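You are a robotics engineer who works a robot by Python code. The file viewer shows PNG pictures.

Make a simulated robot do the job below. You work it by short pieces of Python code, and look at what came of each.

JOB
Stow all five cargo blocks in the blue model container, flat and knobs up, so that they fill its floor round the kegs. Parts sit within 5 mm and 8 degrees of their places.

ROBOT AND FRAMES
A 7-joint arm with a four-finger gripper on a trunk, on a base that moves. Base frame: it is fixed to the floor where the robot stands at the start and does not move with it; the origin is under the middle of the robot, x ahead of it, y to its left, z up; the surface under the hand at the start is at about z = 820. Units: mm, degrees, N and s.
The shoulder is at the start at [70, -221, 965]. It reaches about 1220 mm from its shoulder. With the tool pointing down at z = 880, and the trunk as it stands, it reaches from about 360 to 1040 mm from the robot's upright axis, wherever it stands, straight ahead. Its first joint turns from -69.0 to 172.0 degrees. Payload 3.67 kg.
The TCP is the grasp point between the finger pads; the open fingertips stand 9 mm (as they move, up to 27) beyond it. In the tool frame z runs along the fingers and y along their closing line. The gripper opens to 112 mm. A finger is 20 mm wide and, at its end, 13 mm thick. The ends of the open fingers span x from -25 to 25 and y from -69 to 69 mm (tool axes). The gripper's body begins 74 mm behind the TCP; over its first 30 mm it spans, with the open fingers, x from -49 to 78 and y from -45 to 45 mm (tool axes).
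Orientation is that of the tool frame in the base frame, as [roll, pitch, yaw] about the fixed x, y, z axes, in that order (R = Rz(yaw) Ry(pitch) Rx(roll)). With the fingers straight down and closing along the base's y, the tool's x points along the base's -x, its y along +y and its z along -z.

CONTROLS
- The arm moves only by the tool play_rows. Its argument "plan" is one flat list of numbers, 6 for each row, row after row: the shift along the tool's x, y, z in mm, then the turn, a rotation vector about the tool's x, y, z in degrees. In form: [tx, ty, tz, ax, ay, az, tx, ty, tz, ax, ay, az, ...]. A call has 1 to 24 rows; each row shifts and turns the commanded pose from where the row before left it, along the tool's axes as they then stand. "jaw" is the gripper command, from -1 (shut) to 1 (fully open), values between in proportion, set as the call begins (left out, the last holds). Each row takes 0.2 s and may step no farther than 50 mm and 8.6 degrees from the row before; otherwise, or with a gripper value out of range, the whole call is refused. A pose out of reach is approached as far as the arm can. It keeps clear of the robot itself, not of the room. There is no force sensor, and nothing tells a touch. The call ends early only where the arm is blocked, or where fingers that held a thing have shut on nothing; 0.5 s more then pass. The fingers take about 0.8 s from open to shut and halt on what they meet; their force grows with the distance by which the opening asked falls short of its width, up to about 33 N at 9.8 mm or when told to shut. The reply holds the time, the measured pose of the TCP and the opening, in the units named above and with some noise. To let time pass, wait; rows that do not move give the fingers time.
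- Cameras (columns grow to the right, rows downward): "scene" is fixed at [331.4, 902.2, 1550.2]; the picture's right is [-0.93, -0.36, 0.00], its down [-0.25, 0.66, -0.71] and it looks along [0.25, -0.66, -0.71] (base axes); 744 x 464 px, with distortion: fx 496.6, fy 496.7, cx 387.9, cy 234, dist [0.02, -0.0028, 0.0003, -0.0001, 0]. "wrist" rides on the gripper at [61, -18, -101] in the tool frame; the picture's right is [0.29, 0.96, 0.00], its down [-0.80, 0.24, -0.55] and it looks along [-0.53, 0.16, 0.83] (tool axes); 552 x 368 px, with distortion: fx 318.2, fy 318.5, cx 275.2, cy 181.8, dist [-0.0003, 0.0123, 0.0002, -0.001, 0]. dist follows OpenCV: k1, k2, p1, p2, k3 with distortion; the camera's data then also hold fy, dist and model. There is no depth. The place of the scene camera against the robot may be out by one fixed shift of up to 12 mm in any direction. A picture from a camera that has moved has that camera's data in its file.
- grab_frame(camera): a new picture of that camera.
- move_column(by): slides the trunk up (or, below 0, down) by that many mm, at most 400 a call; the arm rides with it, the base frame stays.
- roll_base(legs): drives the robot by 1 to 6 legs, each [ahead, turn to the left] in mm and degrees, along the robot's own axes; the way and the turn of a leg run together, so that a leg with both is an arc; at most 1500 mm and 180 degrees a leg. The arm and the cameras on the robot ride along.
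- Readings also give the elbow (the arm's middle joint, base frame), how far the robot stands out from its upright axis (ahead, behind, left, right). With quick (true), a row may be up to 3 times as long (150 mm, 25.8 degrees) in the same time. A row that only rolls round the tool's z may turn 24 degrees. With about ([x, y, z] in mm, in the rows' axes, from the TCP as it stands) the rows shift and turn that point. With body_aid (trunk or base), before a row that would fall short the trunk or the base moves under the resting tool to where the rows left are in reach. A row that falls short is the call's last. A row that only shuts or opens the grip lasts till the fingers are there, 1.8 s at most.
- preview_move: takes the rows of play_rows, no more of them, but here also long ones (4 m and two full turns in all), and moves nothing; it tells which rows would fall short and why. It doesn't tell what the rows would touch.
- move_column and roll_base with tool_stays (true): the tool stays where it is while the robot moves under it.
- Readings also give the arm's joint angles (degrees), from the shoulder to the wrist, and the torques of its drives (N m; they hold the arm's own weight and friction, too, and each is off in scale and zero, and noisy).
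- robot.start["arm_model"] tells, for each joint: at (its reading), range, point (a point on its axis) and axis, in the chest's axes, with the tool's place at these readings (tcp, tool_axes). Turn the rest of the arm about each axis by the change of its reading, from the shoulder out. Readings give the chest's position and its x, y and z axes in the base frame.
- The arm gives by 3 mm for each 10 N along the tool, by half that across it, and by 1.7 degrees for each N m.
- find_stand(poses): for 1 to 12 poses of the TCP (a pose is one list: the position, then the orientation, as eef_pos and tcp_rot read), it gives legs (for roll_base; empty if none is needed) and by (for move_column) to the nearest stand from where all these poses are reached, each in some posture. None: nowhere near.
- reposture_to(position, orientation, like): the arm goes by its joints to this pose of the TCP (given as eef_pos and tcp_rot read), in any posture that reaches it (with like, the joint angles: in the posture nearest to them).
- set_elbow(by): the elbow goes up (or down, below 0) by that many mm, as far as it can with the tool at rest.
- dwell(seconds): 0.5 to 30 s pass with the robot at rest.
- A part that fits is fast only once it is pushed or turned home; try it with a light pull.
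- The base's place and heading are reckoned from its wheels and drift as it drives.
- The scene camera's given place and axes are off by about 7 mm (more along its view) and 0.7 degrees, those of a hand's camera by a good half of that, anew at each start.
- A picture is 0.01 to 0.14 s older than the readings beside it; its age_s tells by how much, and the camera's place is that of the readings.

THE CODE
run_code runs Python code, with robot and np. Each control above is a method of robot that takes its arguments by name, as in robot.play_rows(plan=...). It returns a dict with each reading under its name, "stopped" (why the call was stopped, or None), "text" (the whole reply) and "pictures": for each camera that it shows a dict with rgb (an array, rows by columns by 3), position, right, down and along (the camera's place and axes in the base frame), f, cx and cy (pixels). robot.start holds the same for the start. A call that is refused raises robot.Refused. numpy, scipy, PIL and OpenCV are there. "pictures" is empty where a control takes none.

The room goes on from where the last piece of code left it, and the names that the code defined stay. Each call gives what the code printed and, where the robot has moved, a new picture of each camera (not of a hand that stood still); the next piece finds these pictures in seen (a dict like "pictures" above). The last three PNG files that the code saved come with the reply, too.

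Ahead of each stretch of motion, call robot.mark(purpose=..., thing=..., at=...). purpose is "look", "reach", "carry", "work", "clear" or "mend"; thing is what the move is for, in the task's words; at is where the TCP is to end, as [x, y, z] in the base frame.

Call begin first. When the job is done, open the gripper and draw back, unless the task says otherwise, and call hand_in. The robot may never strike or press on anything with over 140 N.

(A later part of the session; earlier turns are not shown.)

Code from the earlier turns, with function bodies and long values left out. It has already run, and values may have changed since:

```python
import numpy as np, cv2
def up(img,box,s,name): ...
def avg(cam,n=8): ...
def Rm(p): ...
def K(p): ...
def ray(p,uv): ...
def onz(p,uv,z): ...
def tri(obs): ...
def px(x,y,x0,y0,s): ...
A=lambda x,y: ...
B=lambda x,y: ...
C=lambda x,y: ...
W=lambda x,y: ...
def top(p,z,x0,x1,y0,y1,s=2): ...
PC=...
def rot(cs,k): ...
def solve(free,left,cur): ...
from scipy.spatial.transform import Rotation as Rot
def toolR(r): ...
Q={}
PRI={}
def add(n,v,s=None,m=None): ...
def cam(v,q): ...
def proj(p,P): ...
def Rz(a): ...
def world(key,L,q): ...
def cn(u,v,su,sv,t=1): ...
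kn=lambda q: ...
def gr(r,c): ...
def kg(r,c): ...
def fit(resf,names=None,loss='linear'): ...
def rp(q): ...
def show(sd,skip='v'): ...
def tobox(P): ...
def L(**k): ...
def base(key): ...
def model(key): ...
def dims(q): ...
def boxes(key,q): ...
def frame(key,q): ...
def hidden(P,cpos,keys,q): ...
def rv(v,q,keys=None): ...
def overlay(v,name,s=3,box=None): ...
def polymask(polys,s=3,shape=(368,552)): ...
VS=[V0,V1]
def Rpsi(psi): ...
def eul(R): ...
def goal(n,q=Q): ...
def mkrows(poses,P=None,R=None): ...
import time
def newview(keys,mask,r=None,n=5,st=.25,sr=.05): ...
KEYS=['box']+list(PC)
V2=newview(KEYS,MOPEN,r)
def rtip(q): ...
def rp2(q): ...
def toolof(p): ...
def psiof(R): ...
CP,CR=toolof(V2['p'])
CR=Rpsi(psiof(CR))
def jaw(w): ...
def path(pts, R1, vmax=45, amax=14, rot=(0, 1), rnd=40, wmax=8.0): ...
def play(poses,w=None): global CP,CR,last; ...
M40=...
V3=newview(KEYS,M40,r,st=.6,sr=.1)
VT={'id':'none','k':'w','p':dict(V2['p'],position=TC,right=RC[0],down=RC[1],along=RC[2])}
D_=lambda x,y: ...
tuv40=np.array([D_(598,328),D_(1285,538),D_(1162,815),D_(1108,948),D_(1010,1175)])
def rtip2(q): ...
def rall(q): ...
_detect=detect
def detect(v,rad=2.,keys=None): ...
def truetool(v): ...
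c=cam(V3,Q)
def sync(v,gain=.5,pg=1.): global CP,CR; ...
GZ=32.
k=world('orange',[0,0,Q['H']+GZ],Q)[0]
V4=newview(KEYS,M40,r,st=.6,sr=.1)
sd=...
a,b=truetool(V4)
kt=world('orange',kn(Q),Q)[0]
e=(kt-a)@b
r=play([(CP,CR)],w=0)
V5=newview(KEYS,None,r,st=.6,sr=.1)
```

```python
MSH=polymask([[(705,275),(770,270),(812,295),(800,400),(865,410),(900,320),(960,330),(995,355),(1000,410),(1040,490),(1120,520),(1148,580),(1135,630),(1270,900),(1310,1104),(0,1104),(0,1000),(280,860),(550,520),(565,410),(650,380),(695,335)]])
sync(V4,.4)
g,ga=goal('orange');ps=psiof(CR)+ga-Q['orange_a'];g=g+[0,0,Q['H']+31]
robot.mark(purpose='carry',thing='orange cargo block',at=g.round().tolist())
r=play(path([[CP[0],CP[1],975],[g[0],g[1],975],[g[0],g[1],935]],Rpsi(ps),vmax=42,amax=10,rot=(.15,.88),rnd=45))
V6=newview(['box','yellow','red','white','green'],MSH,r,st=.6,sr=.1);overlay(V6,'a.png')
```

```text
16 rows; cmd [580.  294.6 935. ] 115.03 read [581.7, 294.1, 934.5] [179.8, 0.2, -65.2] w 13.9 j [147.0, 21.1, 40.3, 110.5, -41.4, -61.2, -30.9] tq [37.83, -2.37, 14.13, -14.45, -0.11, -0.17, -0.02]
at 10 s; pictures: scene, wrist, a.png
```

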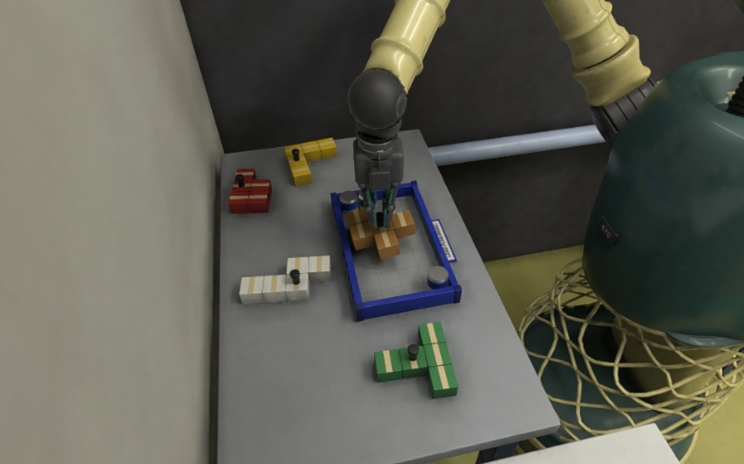

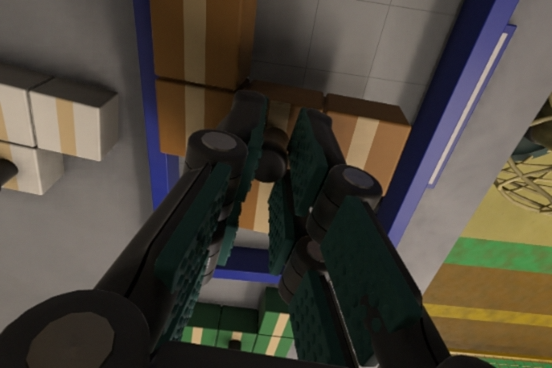

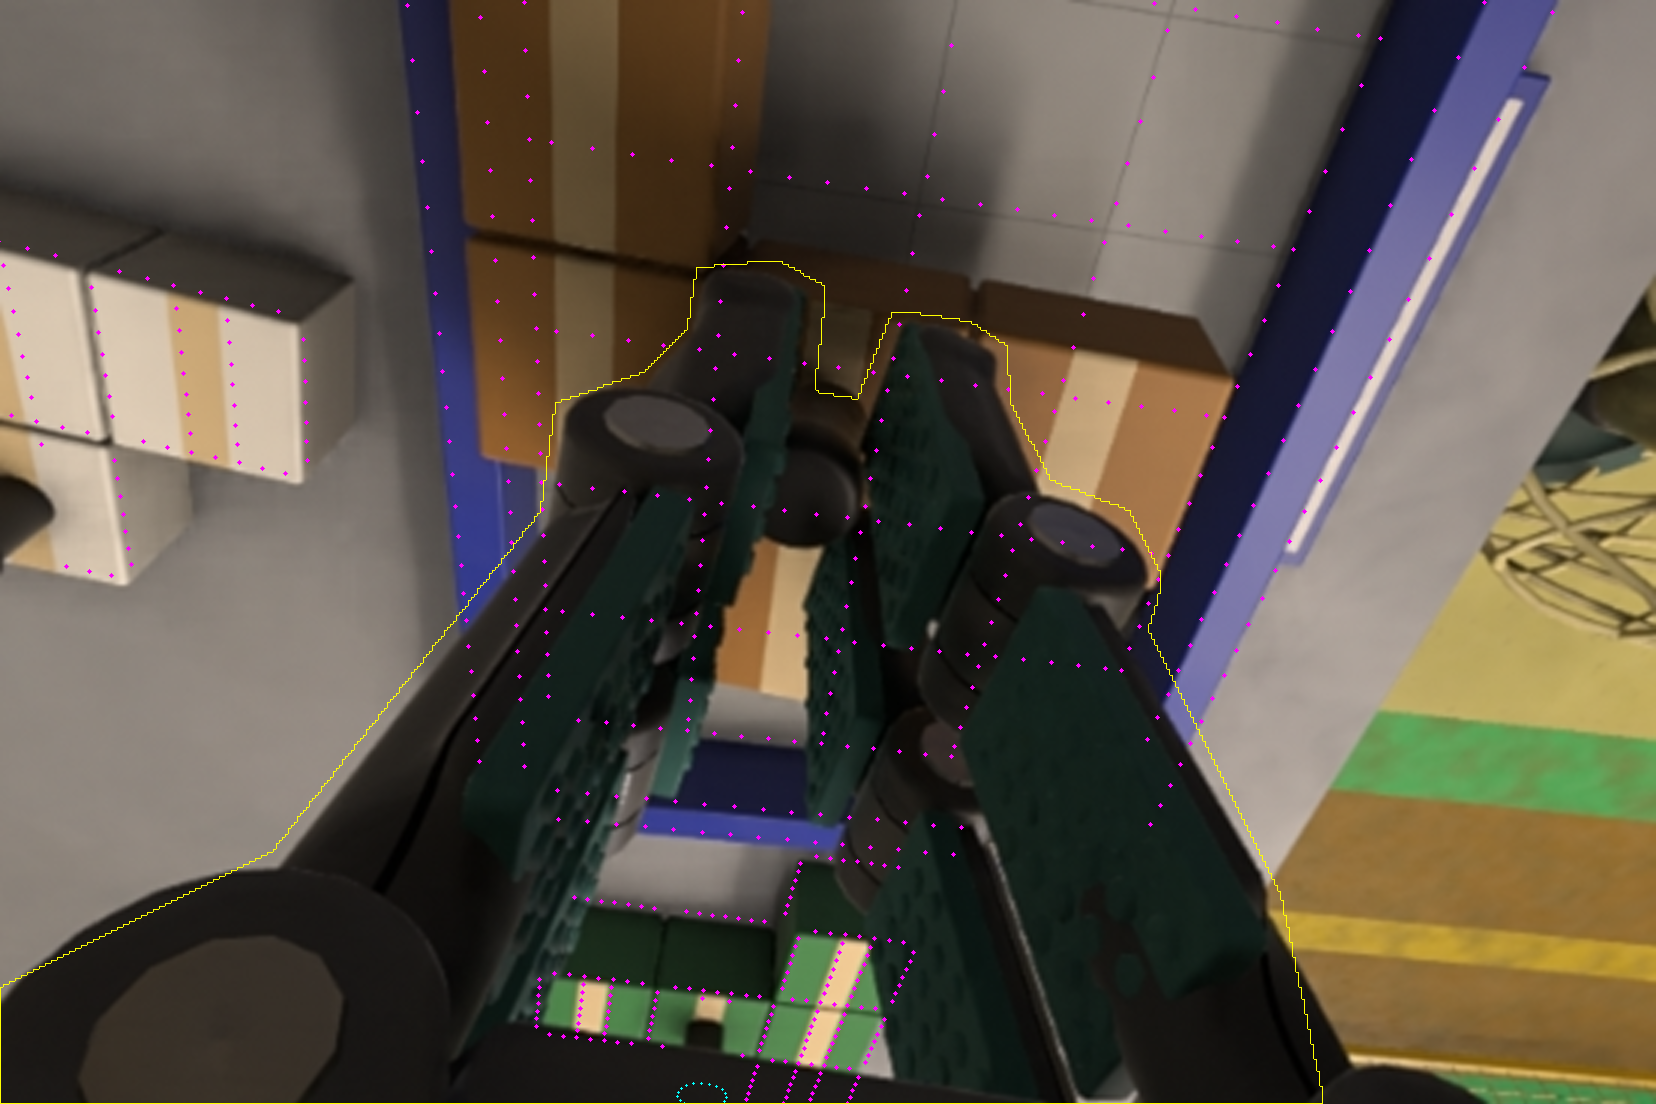

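```python
def addheld(n,v,z=None):
    key=f"{n}@{v['id']}";a,b=truetool(v)
    for s,x,sg in(('x',a[0],10),('y',a[1],10),('z',a[2]-Q['zt']-Q['H']-32,20),('a',psiof(b)+REL[n],20),('rx',0,20),('ry',0,20)): add(f'{key}_{s}',x,sg)
    v['keys'].append(key);return key,[f'{key}_{s}' for s in('x','y','z','a','rx','ry')]
REL={'orange':Q['orange_a']-45}
def vnames(v): return [f"{v['id']}_{a}{i}" for a in'tr' for i in range(3)]
key,nm=addheld('orange',V6)
def fitpts(v,key,nm,pp):
    c=cam(v,Q);f=lambda q:np.concatenate([proj(c,world(key,f(q),q))[0]-uv for f,uv in pp]);fit(f,nm);print('pt res',f(Q).round(1))
fitpts(V6,key,nm,[(cn(1.5,.5,1,1),W(1232,377)),(cn(1.5,.5,1,1,0),W(1197,317)),(cn(-1.5,-.5,-1,-1),W(481,456)),(cn(-1.5,.5,-1,0),W(466,230)),(cn(.5,.5,-1,1,0),W(982,280)),(kn,W(798,498))])
for rad in(4,2):
    detect(V6,rad);sd=fit(lambda q:rv(V6,q),nm+vnames(V6),loss='c')
show(sd,'#')
def inhand(v,key):
    a,b=truetool(v);o,R=frame(key,Q);kt=world(key,kn(Q),Q)[0]
    print('tool',a.round(1),np.round(eul(b),2),'knob top in tool',((kt-a)@b).round(1),'up in tool',(R[:,2]@b).round(3),'tilt',np.degrees(np.arccos(R[2,2])).round(1),'rel yaw',round(Q[key+'_a']-psiof(b)-REL[base(key)],2))
    g,ga=goal(base(key));print(' bottom centre - goal (box axes)',((o-g)@Rz(Q['box_a'])).round(2),'yaw err',round(Q[key+'_a']-ga,2))
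inhand(V6,key);overlay(V6,'a.png');up(avg('scene',3)['rgb'],(320,170,475,330),8,'b.png')
```

```text
pt res [ 0.2  1.1  0.3  0.1 -0.   0.1 -0.3  0.7 -0.5 -0.8  0.2 -1.2]
orange@v6_x 573.02±0.14; orange@v6_y 290.75±0.17; orange@v6_z 43.92±0.18; orange@v6_a 213.94±0.12; orange@v6_rx -4.43±0.25; orange@v6_ry 8.38±0.30; v6_t0 0.92±0.23; v6_t1 -1.50±0.27; v6_t2 0.59±0.10; v6_r0 0.08±0.07; v6_r1 0.07±0.05; v6_r2 -0.06±0.03
tool [579.9 293.8 934.3] [ 1.7992e+02  1.5000e-01 -6.5100e+01] knob top in tool [-0.5 -1.3 17.5] up in tool [-0.011 -0.163 -0.987] tilt 9.5 rel yaw 0.32
 bottom centre - goal (box axes) [ 0.65  7.93 36.34] yaw err 0.23
at 10 s; pictures: a.png, b.png
```

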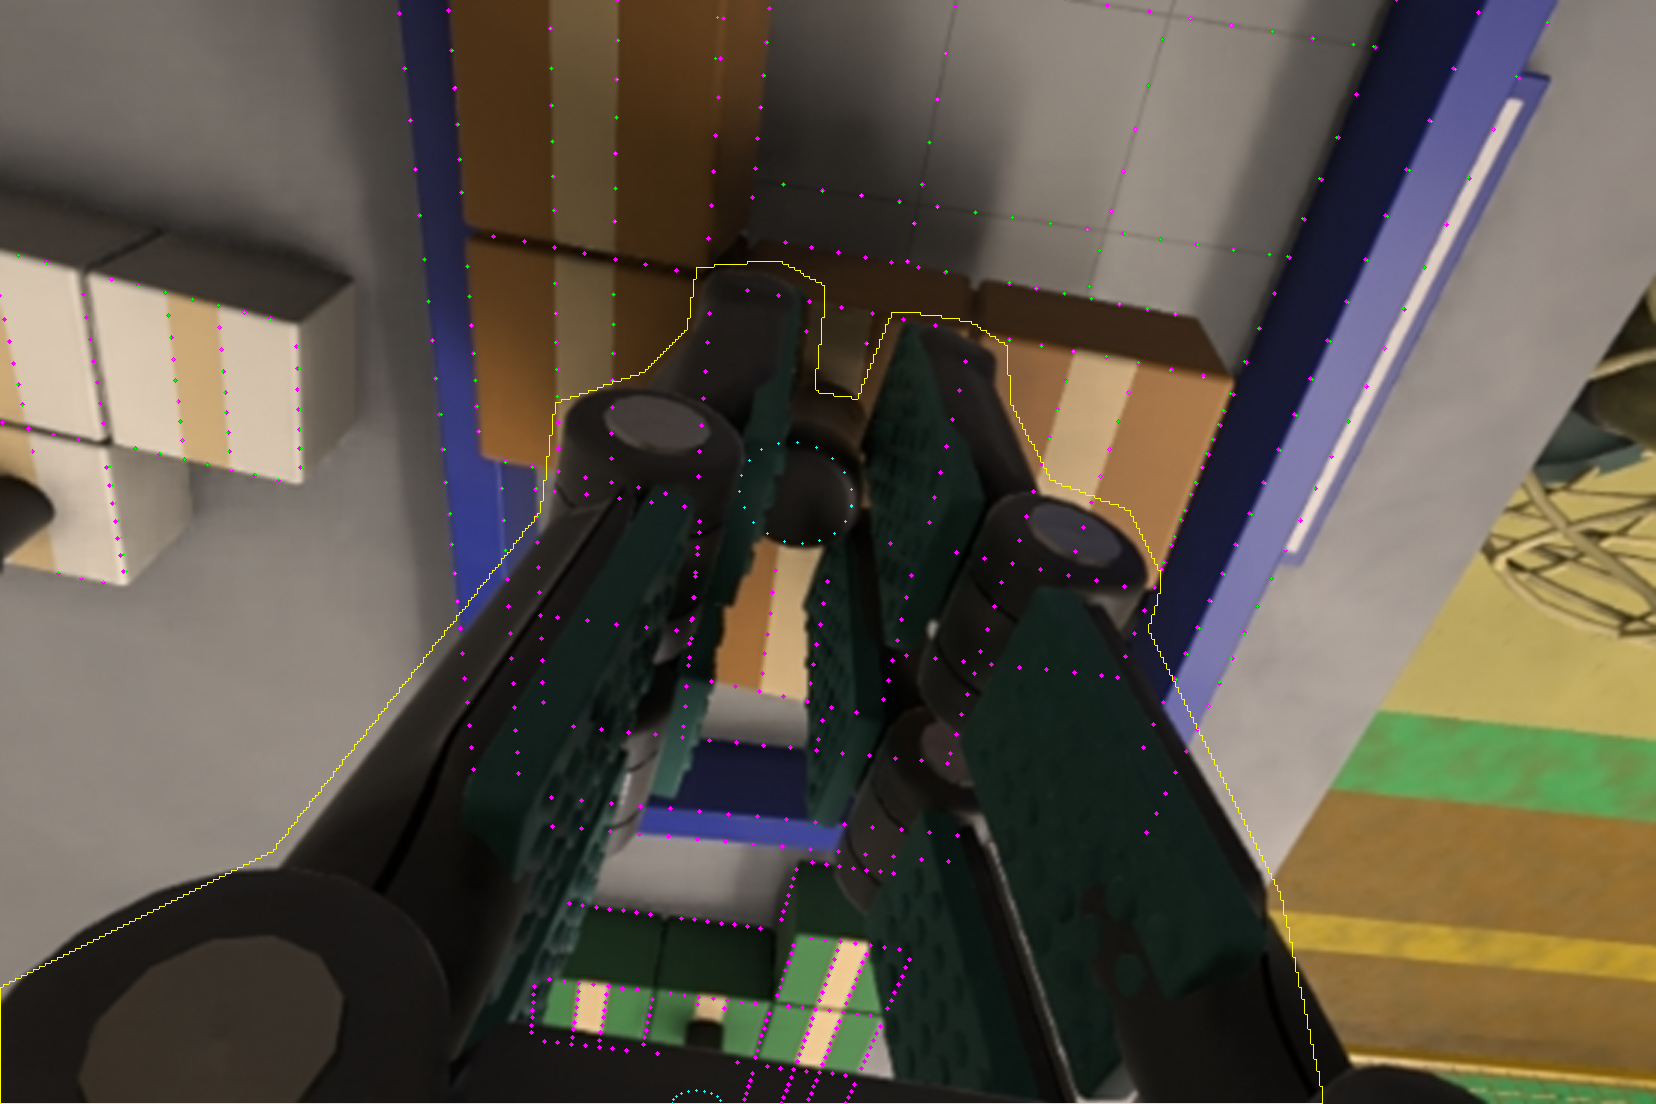

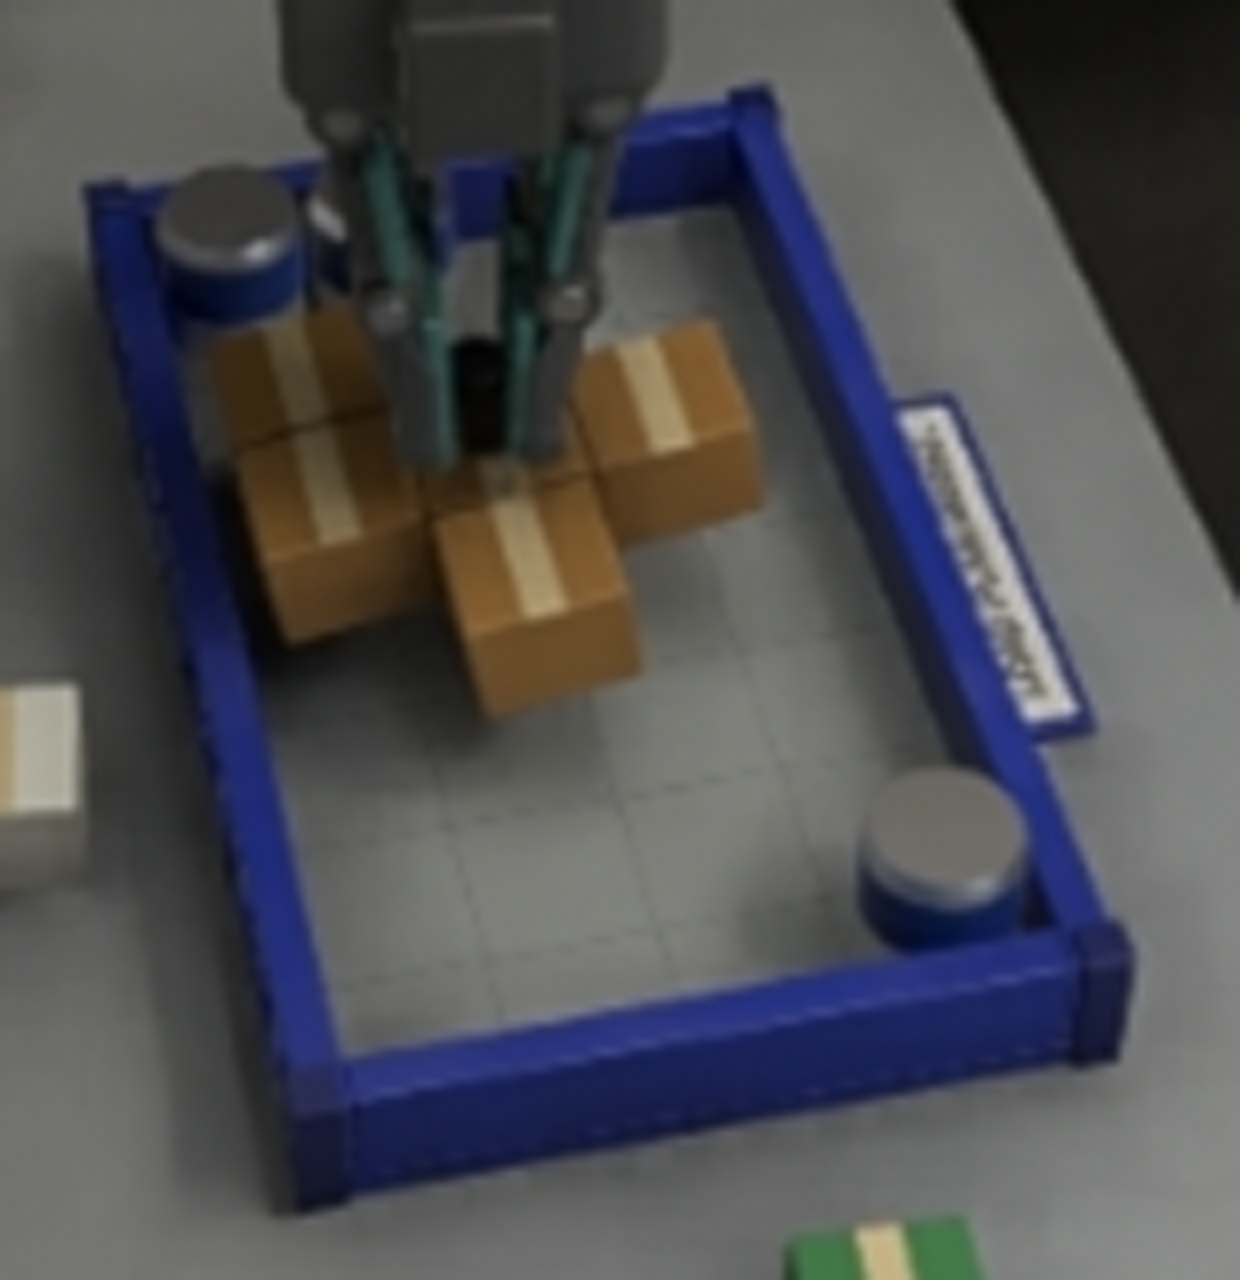

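```python
def placepose(v,key,dz=0,off=(0,0),level=1.):
    a,b=truetool(v);o,R=frame(key,Q);g,ga=goal(base(key));g=g+Rz(Q['box_a'])@[*off,dz]
    dR=Rz(ga)@R.T;return g+dR@(a-o),dR@b
sync(V6,1.)
p,R=placepose(V6,key,dz=1.,off=(0,.2));print(p,eul(R))
robot.mark(purpose='carry',thing='orange cargo block',at=p.round().tolist())
r=play(path([p],R,amax=7))
def look(n,keys,prev=None,mask=None,rads=(5,2.5,1.5)):
    v=newview(keys,MSH if mask is None else mask,last,n=3,st=.9,sr=.12);key,nm=addheld(n,v)
    if prev:
        a0,b0=truetool(prev[0]);o,R=frame(prev[1],Q);o=CP+CR@b0.T@(o-a0);R=CR@b0.T@R
        ang=np.degrees(np.arctan2(R[1,0]-R[0,1],R[0,0]+R[1,1]));ang+=360*round((Q[key+'_a']-ang)/360);t=Rot.from_matrix(R@Rz(-ang)).as_rotvec(degrees=True)
        for s,x in zip(nm,[o[0],o[1],o[2]-Q['zt'],ang,t[0],t[1]]): add(s,x,20)
    for rad in rads:
        detect(v,rad);sd=fit(lambda q:rv(v,q),nm+vnames(v),loss='c')
    print({k:(len(o['uv']),np.median(np.abs(rv(v,Q,[k]))).round(2)) for k,o in v['obs'].items() if len(o['uv'])})
    inhand(v,key);overlay(v,'a.png');return v,key
V7,key7=look('orange',['box','yellow','red','white','green'],(V6,key));print(r['t'])
```

```text
[576.3479758  292.10579917 899.18269129] [-170.6141142572528, 0.6306935495349059, -65.26574098810049]
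5 rows; cmd [576.3 292.1 899.2] 114.73 read [576.0, 292.4, 899.6] [-170.7, 0.4, -65.1] w 13.9 j [149.8, 17.9, 36.0, 117.3, -50.1, -48.5, -23.2] tq [34.92, -2.89, 11.53, -13.05, -0.27, -0.1, 0.04]
{'box': (103, np.float64(0.33)), 'white': (48, np.float64(0.59)), 'orange@v7': (65, np.float64(0.47))}
tool [575.9 291.9 898.1] [-170.65    0.58  -65.07] knob top in tool [-0.5 -1.3 17.3] up in tool [-0.009 -0.168 -0.986] tilt 0.3 rel yaw 0.21
 bottom centre - goal (box axes) [0.17 1.04 0.1 ] yaw err 0.15
11.9
at 12 s; pictures: scene, wrist, a.png
```

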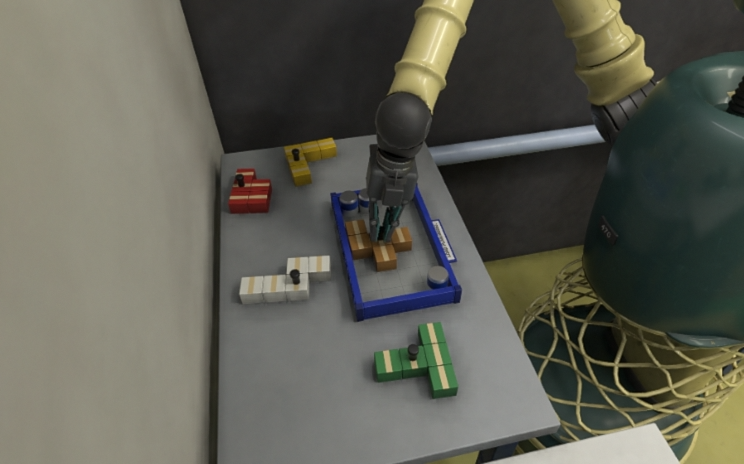

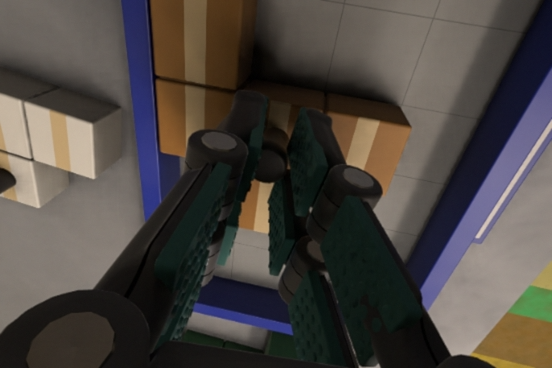

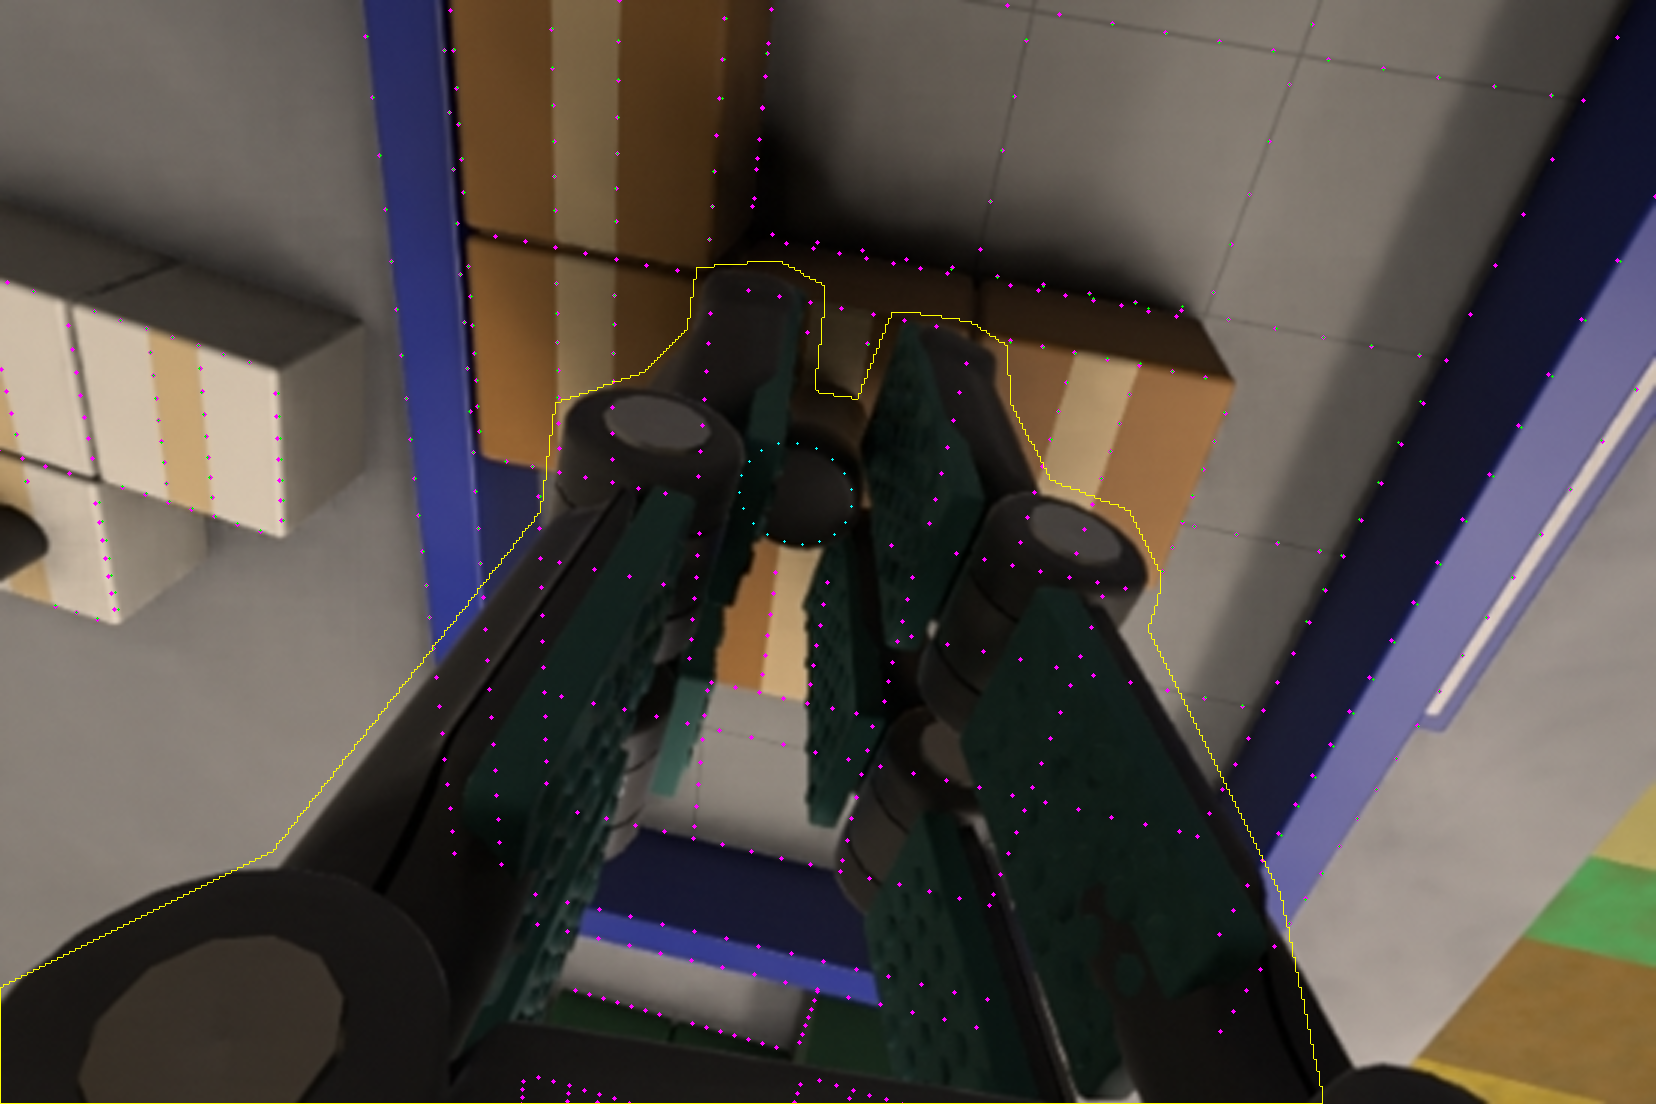

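```python
sync(V7,.5)
r=play([(CP+Rz(Q['box_a'])@[-.1,-1.1,-.2],CR)])
V8,key8=look('orange',['box','yellow','red','white','green'],(V7,key7))
robot.mark(purpose='clear',thing='orange cargo block',at=CP.round().tolist())
r=play([(CP,CR)],w=40)
def placed(n,keys):
    g,ga=goal(n);key=n+'In'
    for s,x in zip('xya',(g[0],g[1],ga)):add(f'{key}_{s}',x,10)
    v=newview(keys+[key],M40,last,n=3,st=.9,sr=.12)
    for rad in(5,2.5,1.5):
        detect(v,rad);fit(lambda q:rv(v,q),[f'{key}_{s}' for s in'xya']+vnames(v),loss='c')
    report();overlay(v,'a.png');return v
def report():
    for n in PC:
        if n+'In_x' in Q:
            g,ga=goal(n);print(n,'off (row,col)',((world(n+'In',[0,0,0],Q)[0]-g)@Rz(Q['box_a']))[:2].round(2),'yaw',round(Q[n+'In_a']-ga,2))
V9=placed('orange',['box','yellow','red','white','green'])
```

```text
1 rows; cmd [576.8 292.4 897.9] 114.83 read [576.4, 294.2, 898.3] [-170.7, 0.3, -65.1] w 13.9 j [149.7, 17.8, 36.0, 117.1, -50.0, -48.7, -23.3] tq [35.09, -1.18, 12.94, -12.69, -0.44, 0.2, 0.02]
{'box': (89, np.float64(0.41)), 'white': (48, np.float64(0.62)), 'orange@v8': (64, np.float64(0.35))}
tool [576.3 292.9 897.8] [-170.71    0.41  -65.1 ] knob top in tool [-0.5 -1.2 17.3] up in tool [-0.01  -0.164 -0.986] tilt 0.2 rel yaw 0.18
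 bottom centre - goal (box axes) [ 0.48  0.15 -0.13] yaw err 0.08
1 rows; cmd [576.8 292.4 897.9] 114.83 read [576.7, 294.1, 898.0] [-170.9, 0.8, -65.1] w 40.0 j [149.4, 18.3, 36.2, 117.2, -50.5, -48.6, -23.1] tq [35.33, -2.24, 12.0, -12.92, -0.35, 0.09, -0.01]
orange off (row,col) [0.35 0.18] yaw 0.11
at 13 s; pictures: scene, wrist, a.png
```

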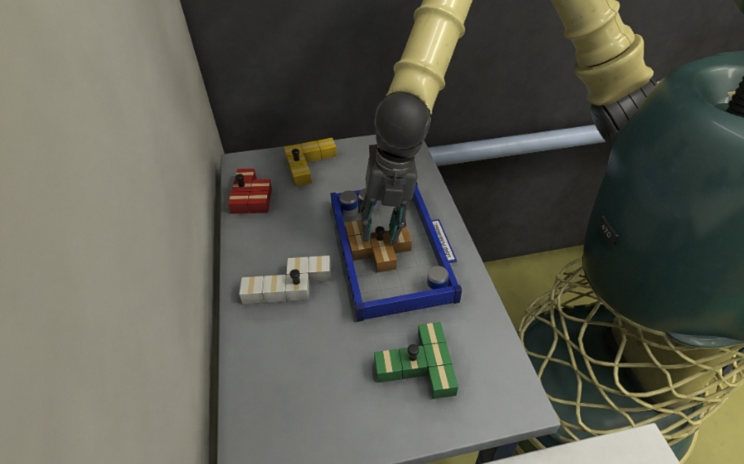

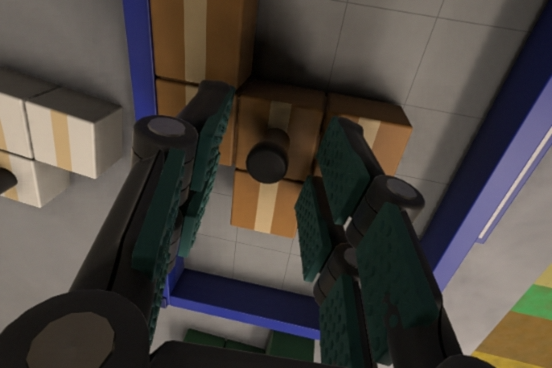

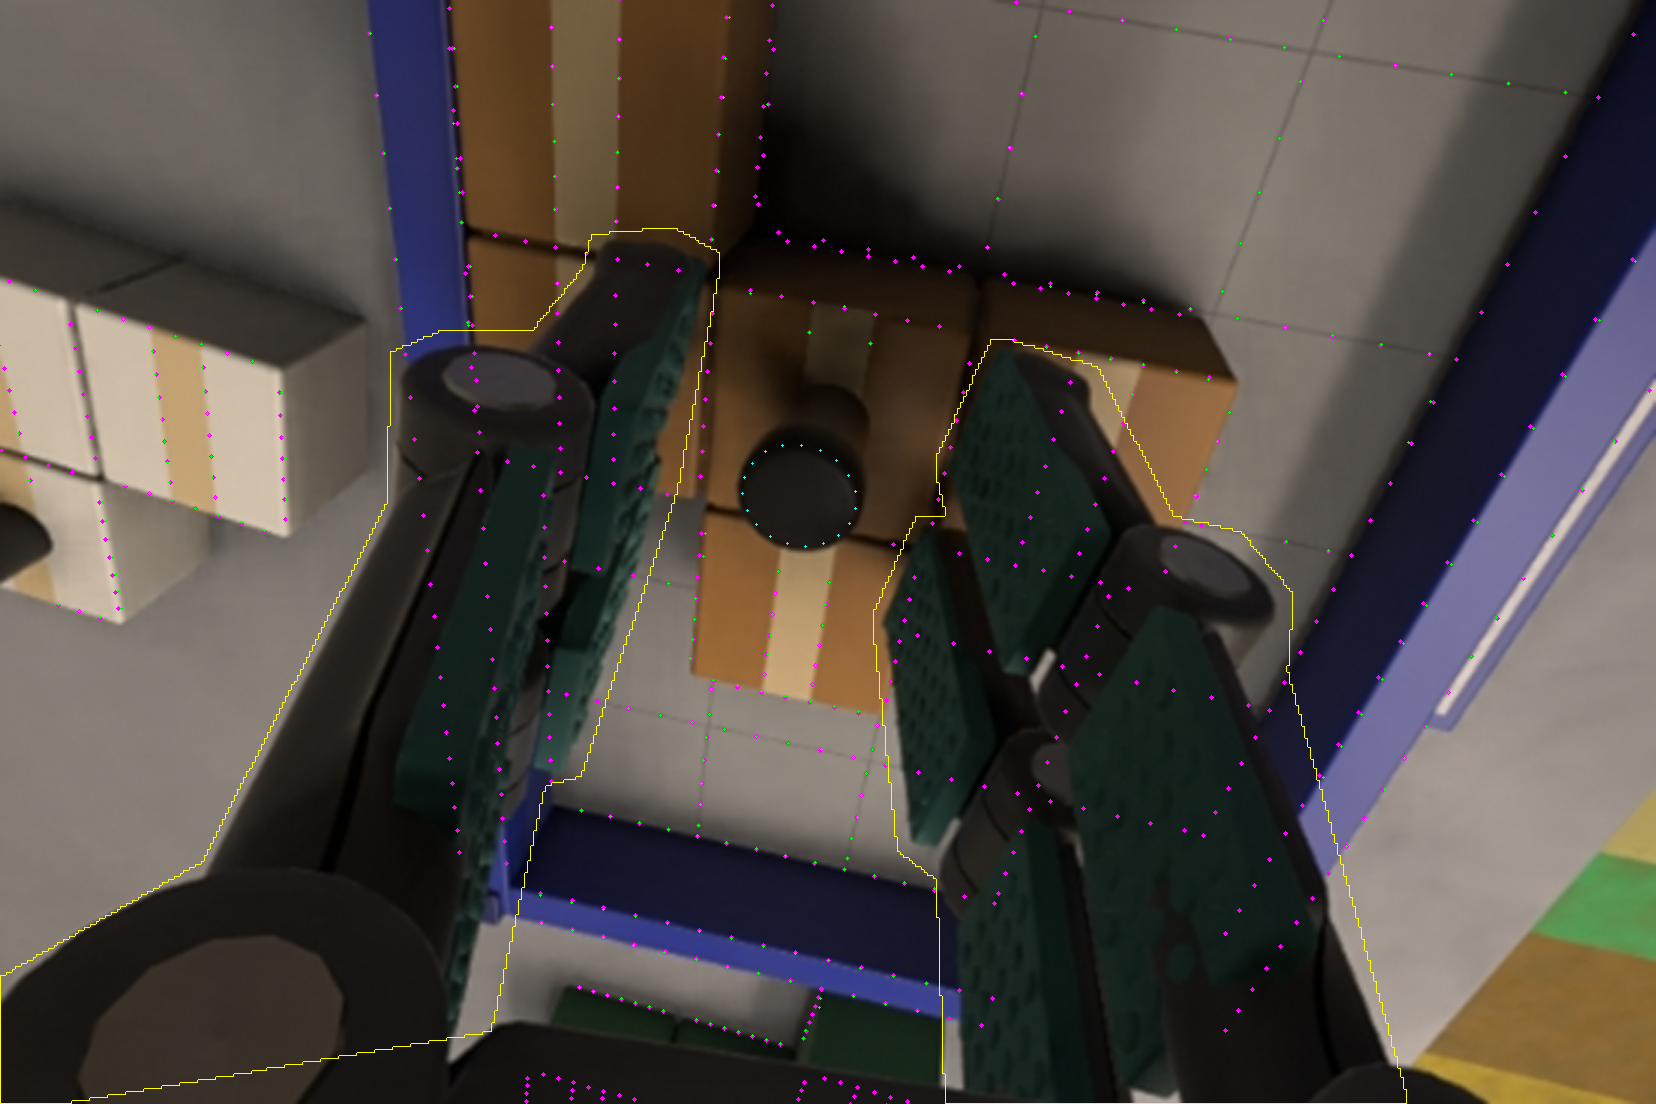

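```python
for v in(V2,V3,V4,V6):
    for i in range(3):PRI[f"{v['id']}_t{i}"]=(0,.9)
VS+=[V6,V9]
GN=[n for n in Q if '@' not in n and not n.startswith('v')]+sum([vnames(v) for v in VS[1:]],[])+[n for n in Q if '@v6' in n]
t=time.time();sd=fit(rall,GN,loss='c');show(sd);report();print(time.time()-t)
sync(V9,.5,.5)
GZ=31.;GX=14.5
def grasp(n,psi):
    REL[n]=Q[n+'_a']-psi;return world(n,[0,0,Q['H']+GZ],Q)[0]-Rpsi(psi)@[GX,0,0],Rpsi(psi)
k,R=grasp('green',119.7)
pl=path([[CP[0],CP[1],950],[k[0],k[1],950],k],R,amax=10,rot=(.1,.7),rnd=35)
print(robot.preview_move(plan=mkrows(pl))['text'])
robot.mark(purpose='reach',thing='green cargo block',at=k.round().tolist())
r=play(pl)
def atgrasp(n,keys,mask=M40):
    v=newview(keys,mask,last,n=3,st=.9,sr=.12)
    for rad in(6,3,1.5):
        detect(v,rad);fit(lambda q:rv(v,q),vnames(v),loss='c')
    a,b=truetool(v);print('tool',a.round(1),np.round(eul(b),2),'knob top in tool',((world(n,kn(Q),Q)[0]-a)@b).round(1),np.median(np.abs(rv(v,Q))));overlay(v,'a.png');return v
V10=atgrasp('green',['box','yellow','red','white','green','orangeIn'])
```

```text
s_t0 -2.55±1.15; s_r0 -0.56±0.02; w_t0 3.01±0.22; w_r0 -0.28±0.06; s_t1 7.31±1.07; s_r1 0.16±0.07; w_t1 -5.70±0.49; w_r1 -0.07±0.08; s_t2 -3.73±1.87; s_r2 -0.09±0.07; w_t2 0.90±1.05; w_r2 -0.04±0.08; zt 821.33±1.21; fl 7.52±0.14; H 28.65±0.14; p 39.98±0.09; g 0.90±0.02; tw 4.70±0.02; kh 24.59±0.73; kr 8.00±3.00; ks 6.00±3.00; wh 34.87±0.19; wg 0.48±0.06; wt 11.37±0.08; kegh 49.33±1.04; kegr 17.00±3.00; yellow_x 853.49±0.92; yellow_y 122.79±0.94; yellow_a 129.81±0.12; red_x 921.02±0.95; red_y 246.90±0.85; red_a 113.74±0.14; white_x 682.95±0.51; white_y 442.81±0.56; white_a 115.98±0.11; orange_x 591.55±0.54; orange_y 619.45±0.72; orange_a 143.75±0.11; green_x 439.00±0.52; green_y 512.61±0.67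; green_a 119.69±0.11; box_x 563.65±0.49; box_y 284.53±0.60; box_a 123.74±0.10; tipz 8.17±0.83; tipx 24.84±0.20; tipg 5.07±0.15; tipy 56.05±0.38; tipz40 25.66±0.91; tipy40 20.35±0.22; orangeIn_x 579.95±0.49; orangeIn_y 295.87±0.60; orangeIn_a 213.84±0.11; orange@v6_x 573.39±0.50; orange@v6_y 291.66±0.61; orange@v6_z 43.83±0.23; orange@v6_a 213.93±0.15; orange@v6_rx -4.34±0.26; orange@v6_ry 8.45±0.30
orange off (row,col) [0.37 0.13] yaw 0.1
3.831814765930176
every row is in reach
12 rows; cmd [431.8 525.2 881. ] 119.7 read [431.7, 525.7, 880.8] [-179.8, -0.2, -60.6] w 40.0 j [136.9, -3.8, 51.0, 94.4, -36.2, -58.6, -23.0] tq [41.39, 13.33, 12.47, -13.85, -0.22, -0.01, -0.09]
tool [433.3 523.9 881.6] [-1.7989e+02 -1.4000e-01 -6.0610e+01] knob top in tool [12.6  0.6  7. ] 0.29475818731873676
at 16 s; pictures: scene, wrist, a.png
```

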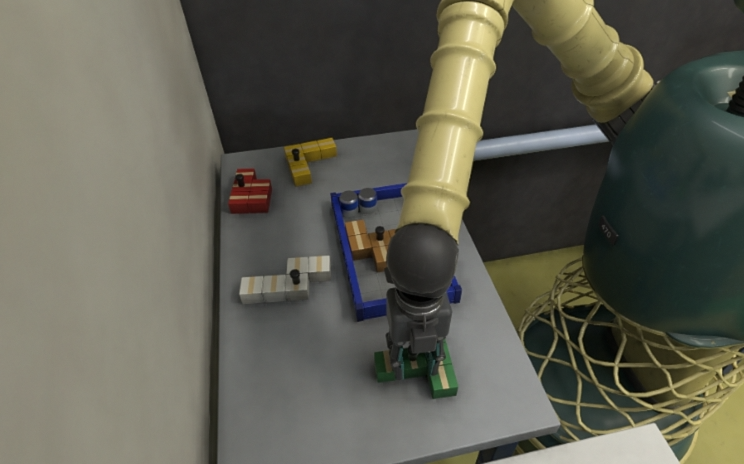

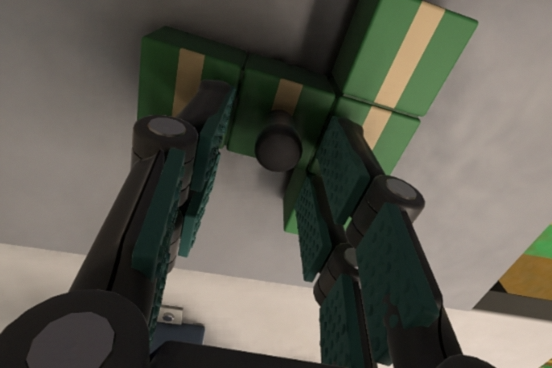

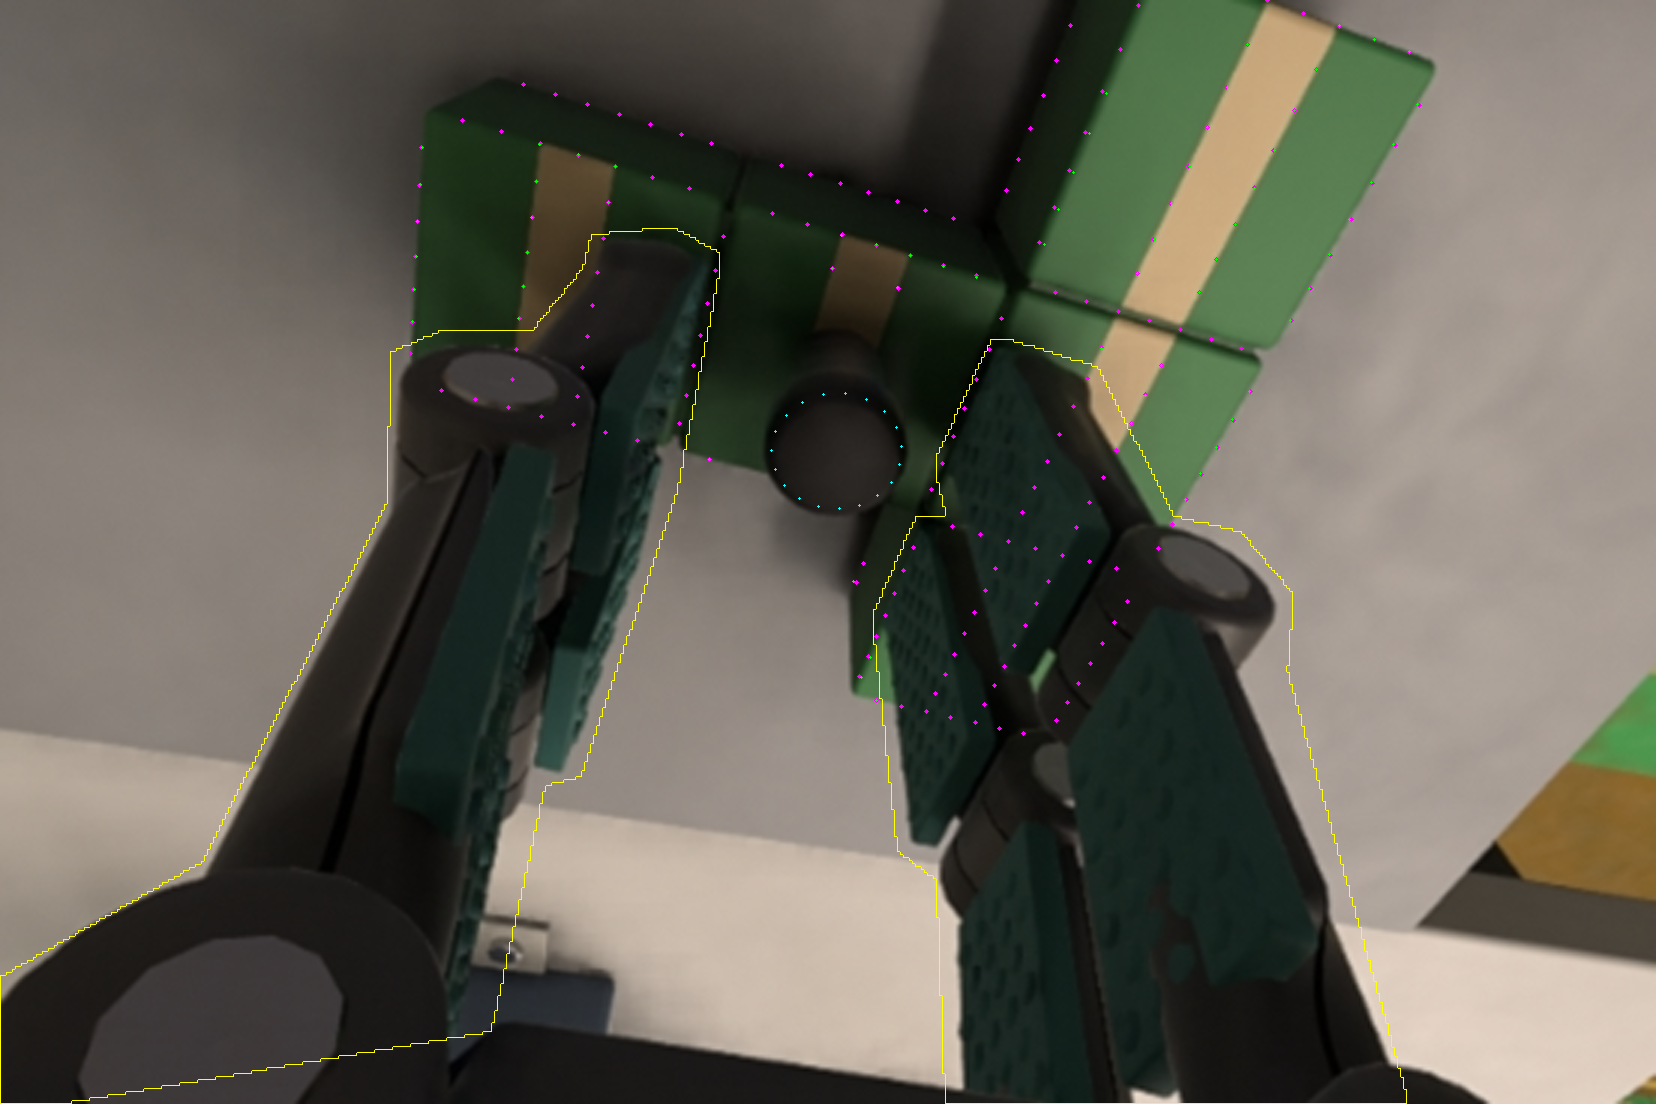

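```python
sync(V10,.5,1.)
r=play([(CP,CR)],w=0);print(r['t'])
OTH=['box','yellow','red','white','orangeIn']
V11,key11=look('green',OTH,(V10,'green'))
g,ga=goal('green')
robot.mark(purpose='carry',thing='green cargo block',at=(g+[0,0,60]-Rpsi(123.7)@[13,0,0]).round().tolist())
p=CP.copy();r=play([(p+[0,0,z],CR) for z in(0,0,3,10,20,28)]);print(r['t'])
V12,key12=look('green',OTH,(V11,key11))
```

```text
1 rows; cmd [433.3 523.9 881.6] 119.55 read [432.0, 523.7, 880.7] [-179.8, -0.1, -60.6] w 17.7 j [137.0, -3.8, 51.0, 94.5, -36.1, -58.6, -22.9] tq [39.92, 13.5, 11.92, -14.59, -0.16, -0.12, -0.15]
16.6
{'green@v11': (81, np.float64(0.33))}
tool [432.4 523.  880.3] [-1.7984e+02 -1.6000e-01 -6.0530e+01] knob top in tool [12.5  0.   6.9] up in tool [ 0.001  0.002 -1.   ] tilt 0.3 rel yaw 0.24
 bottom centre - goal (box axes) [298.55 -42.57  -8.69] yaw err -4.04
6 rows; cmd [433.3 523.9 909.6] 119.55 read [432.8, 525.5, 907.7] [-179.8, -0.1, -60.5] w 17.7 j [138.3, -3.3, 51.9, 93.3, -35.0, -60.9, -23.8] tq [41.79, 13.88, 12.06, -14.54, -0.04, -0.07, 0.06]
18.2
{'green@v12': (83, np.float64(0.34))}
tool [432.1 525.4 907.9] [-1.7976e+02 -7.0000e-02 -6.0620e+01] knob top in tool [12.6  0.   6.9] up in tool [ 0.001  0.003 -1.   ] tilt 0.4 rel yaw 0.23
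 bottom centre - goal (box axes) [300.77 -43.73  18.88] yaw err -4.13
at 18 s; pictures: scene, wrist, a.png
```

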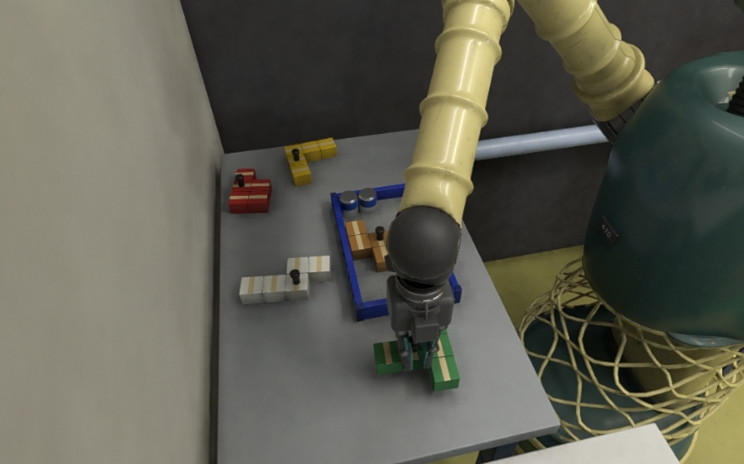

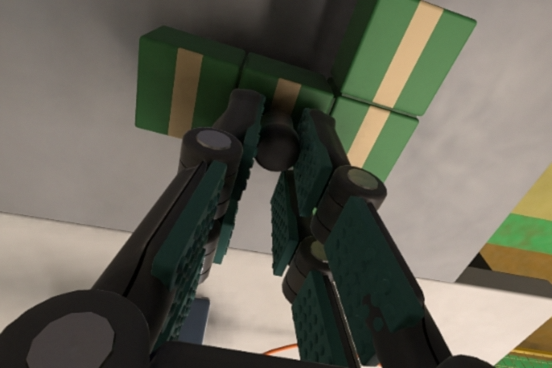

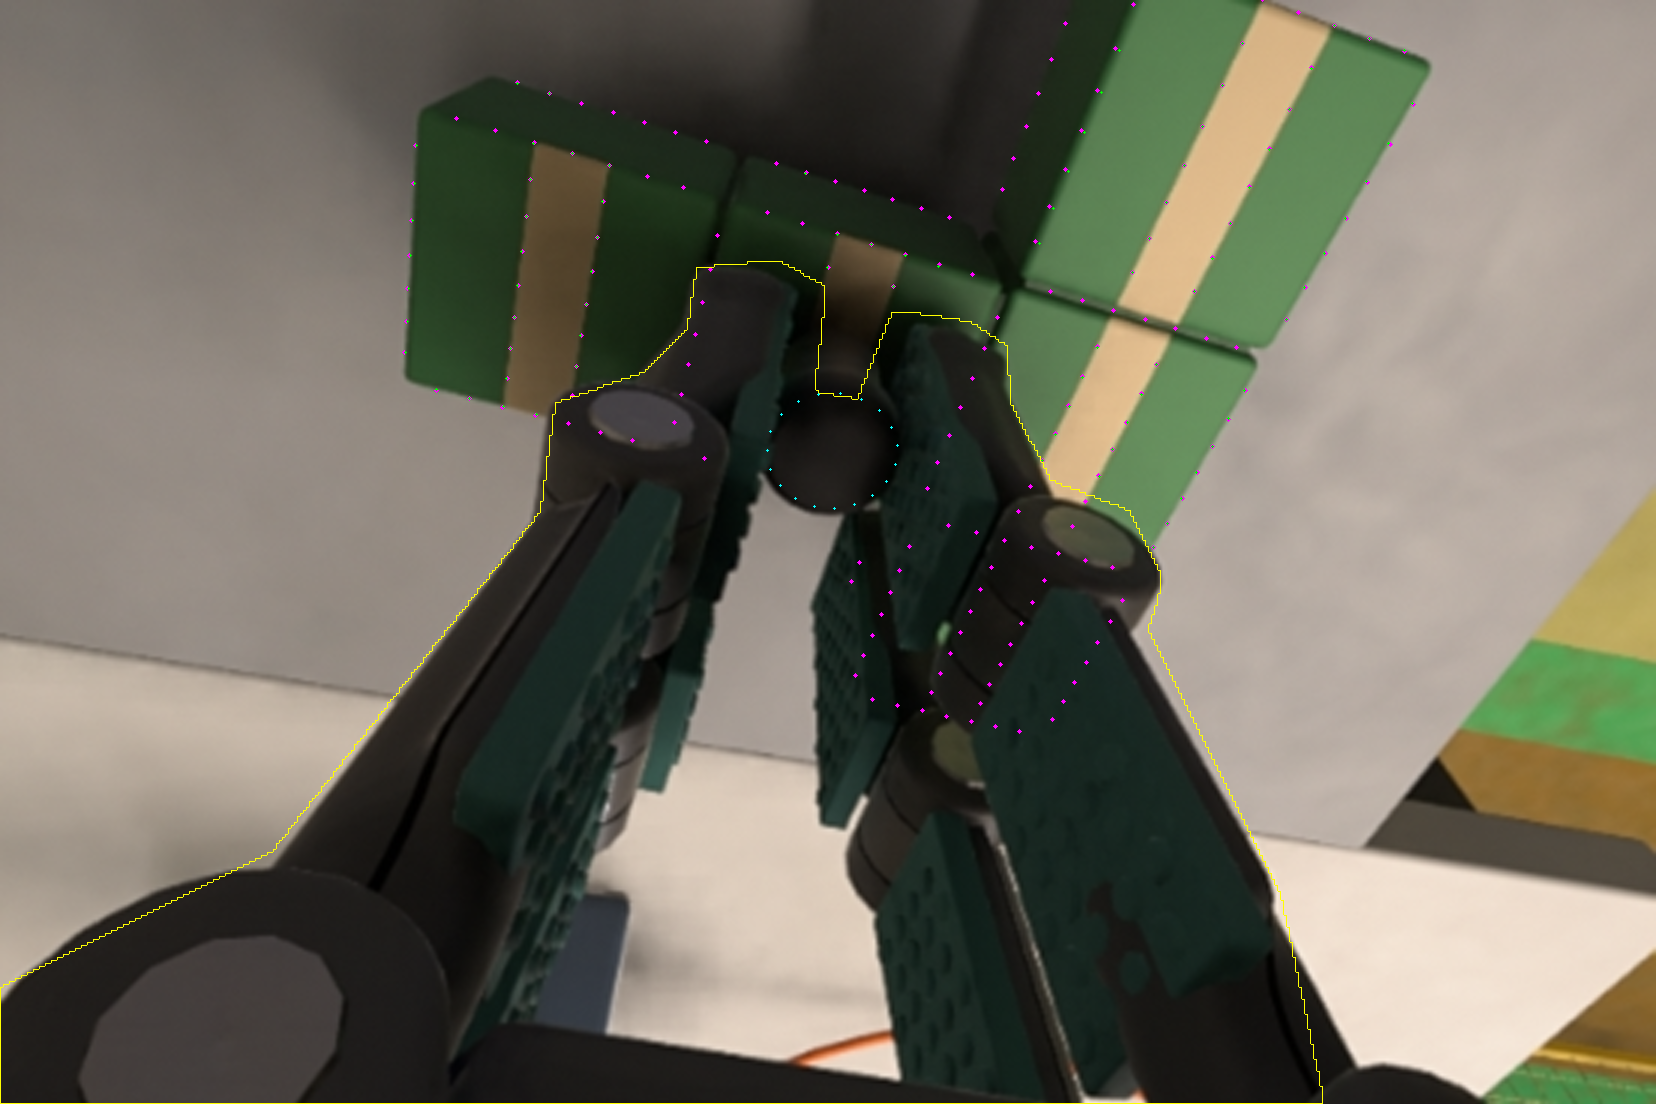

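```python
MSH=polymask([[(690,272),(760,265),(800,290),(790,370),(880,380),(910,320),(970,330),(1005,355),(1012,410),(1052,490),(1135,520),(1162,580),(1150,630),(1280,900),(1320,1104),(0,1104),(0,1000),(270,860),(535,515),(548,405),(635,375),(680,335)]])
def carry(v,key,zc=975,dz=38,rot=(.15,.8)):
    p,R=placepose(v,key,dz=dz)
    pl=path([[CP[0],CP[1],zc],[p[0],p[1],zc],p],R,vmax=42,amax=10,rot=rot,rnd=35)
    t=robot.preview_move(plan=mkrows(pl[:24]))['text'];assert 'every row' in t,t
    return play(pl)
sync(V12,.3,.4)
r=carry(V12,key12)
V13,key13=look('green',OTH,(V12,key12))
```

```text
13 rows; cmd [562.3 250.7 927. ] 123.51 read [561.4, 252.9, 927.2] [179.8, 0.0, -56.6] w 17.7 j [147.9, 26.3, 41.5, 116.8, -45.8, -61.8, -35.5] tq [35.68, -5.0, 15.52, -12.94, -0.2, -0.3, -0.07]
{'box': (83, np.float64(0.21)), 'white': (7, np.float64(0.23)), 'orangeIn': (55, np.float64(0.43)), 'green@v13': (77, np.float64(0.26))}
tool [561.4 252.3 926.9] [ 1.7995e+02  1.0000e-02 -5.6540e+01] knob top in tool [12.6  0.1  6.8] up in tool [ 0.002  0.004 -1.   ] tilt 0.2 rel yaw 0.26
 bottom centre - goal (box axes) [ 1.9  -0.21 38.01] yaw err -0.02
at 21 s; pictures: scene, wrist, a.png
```

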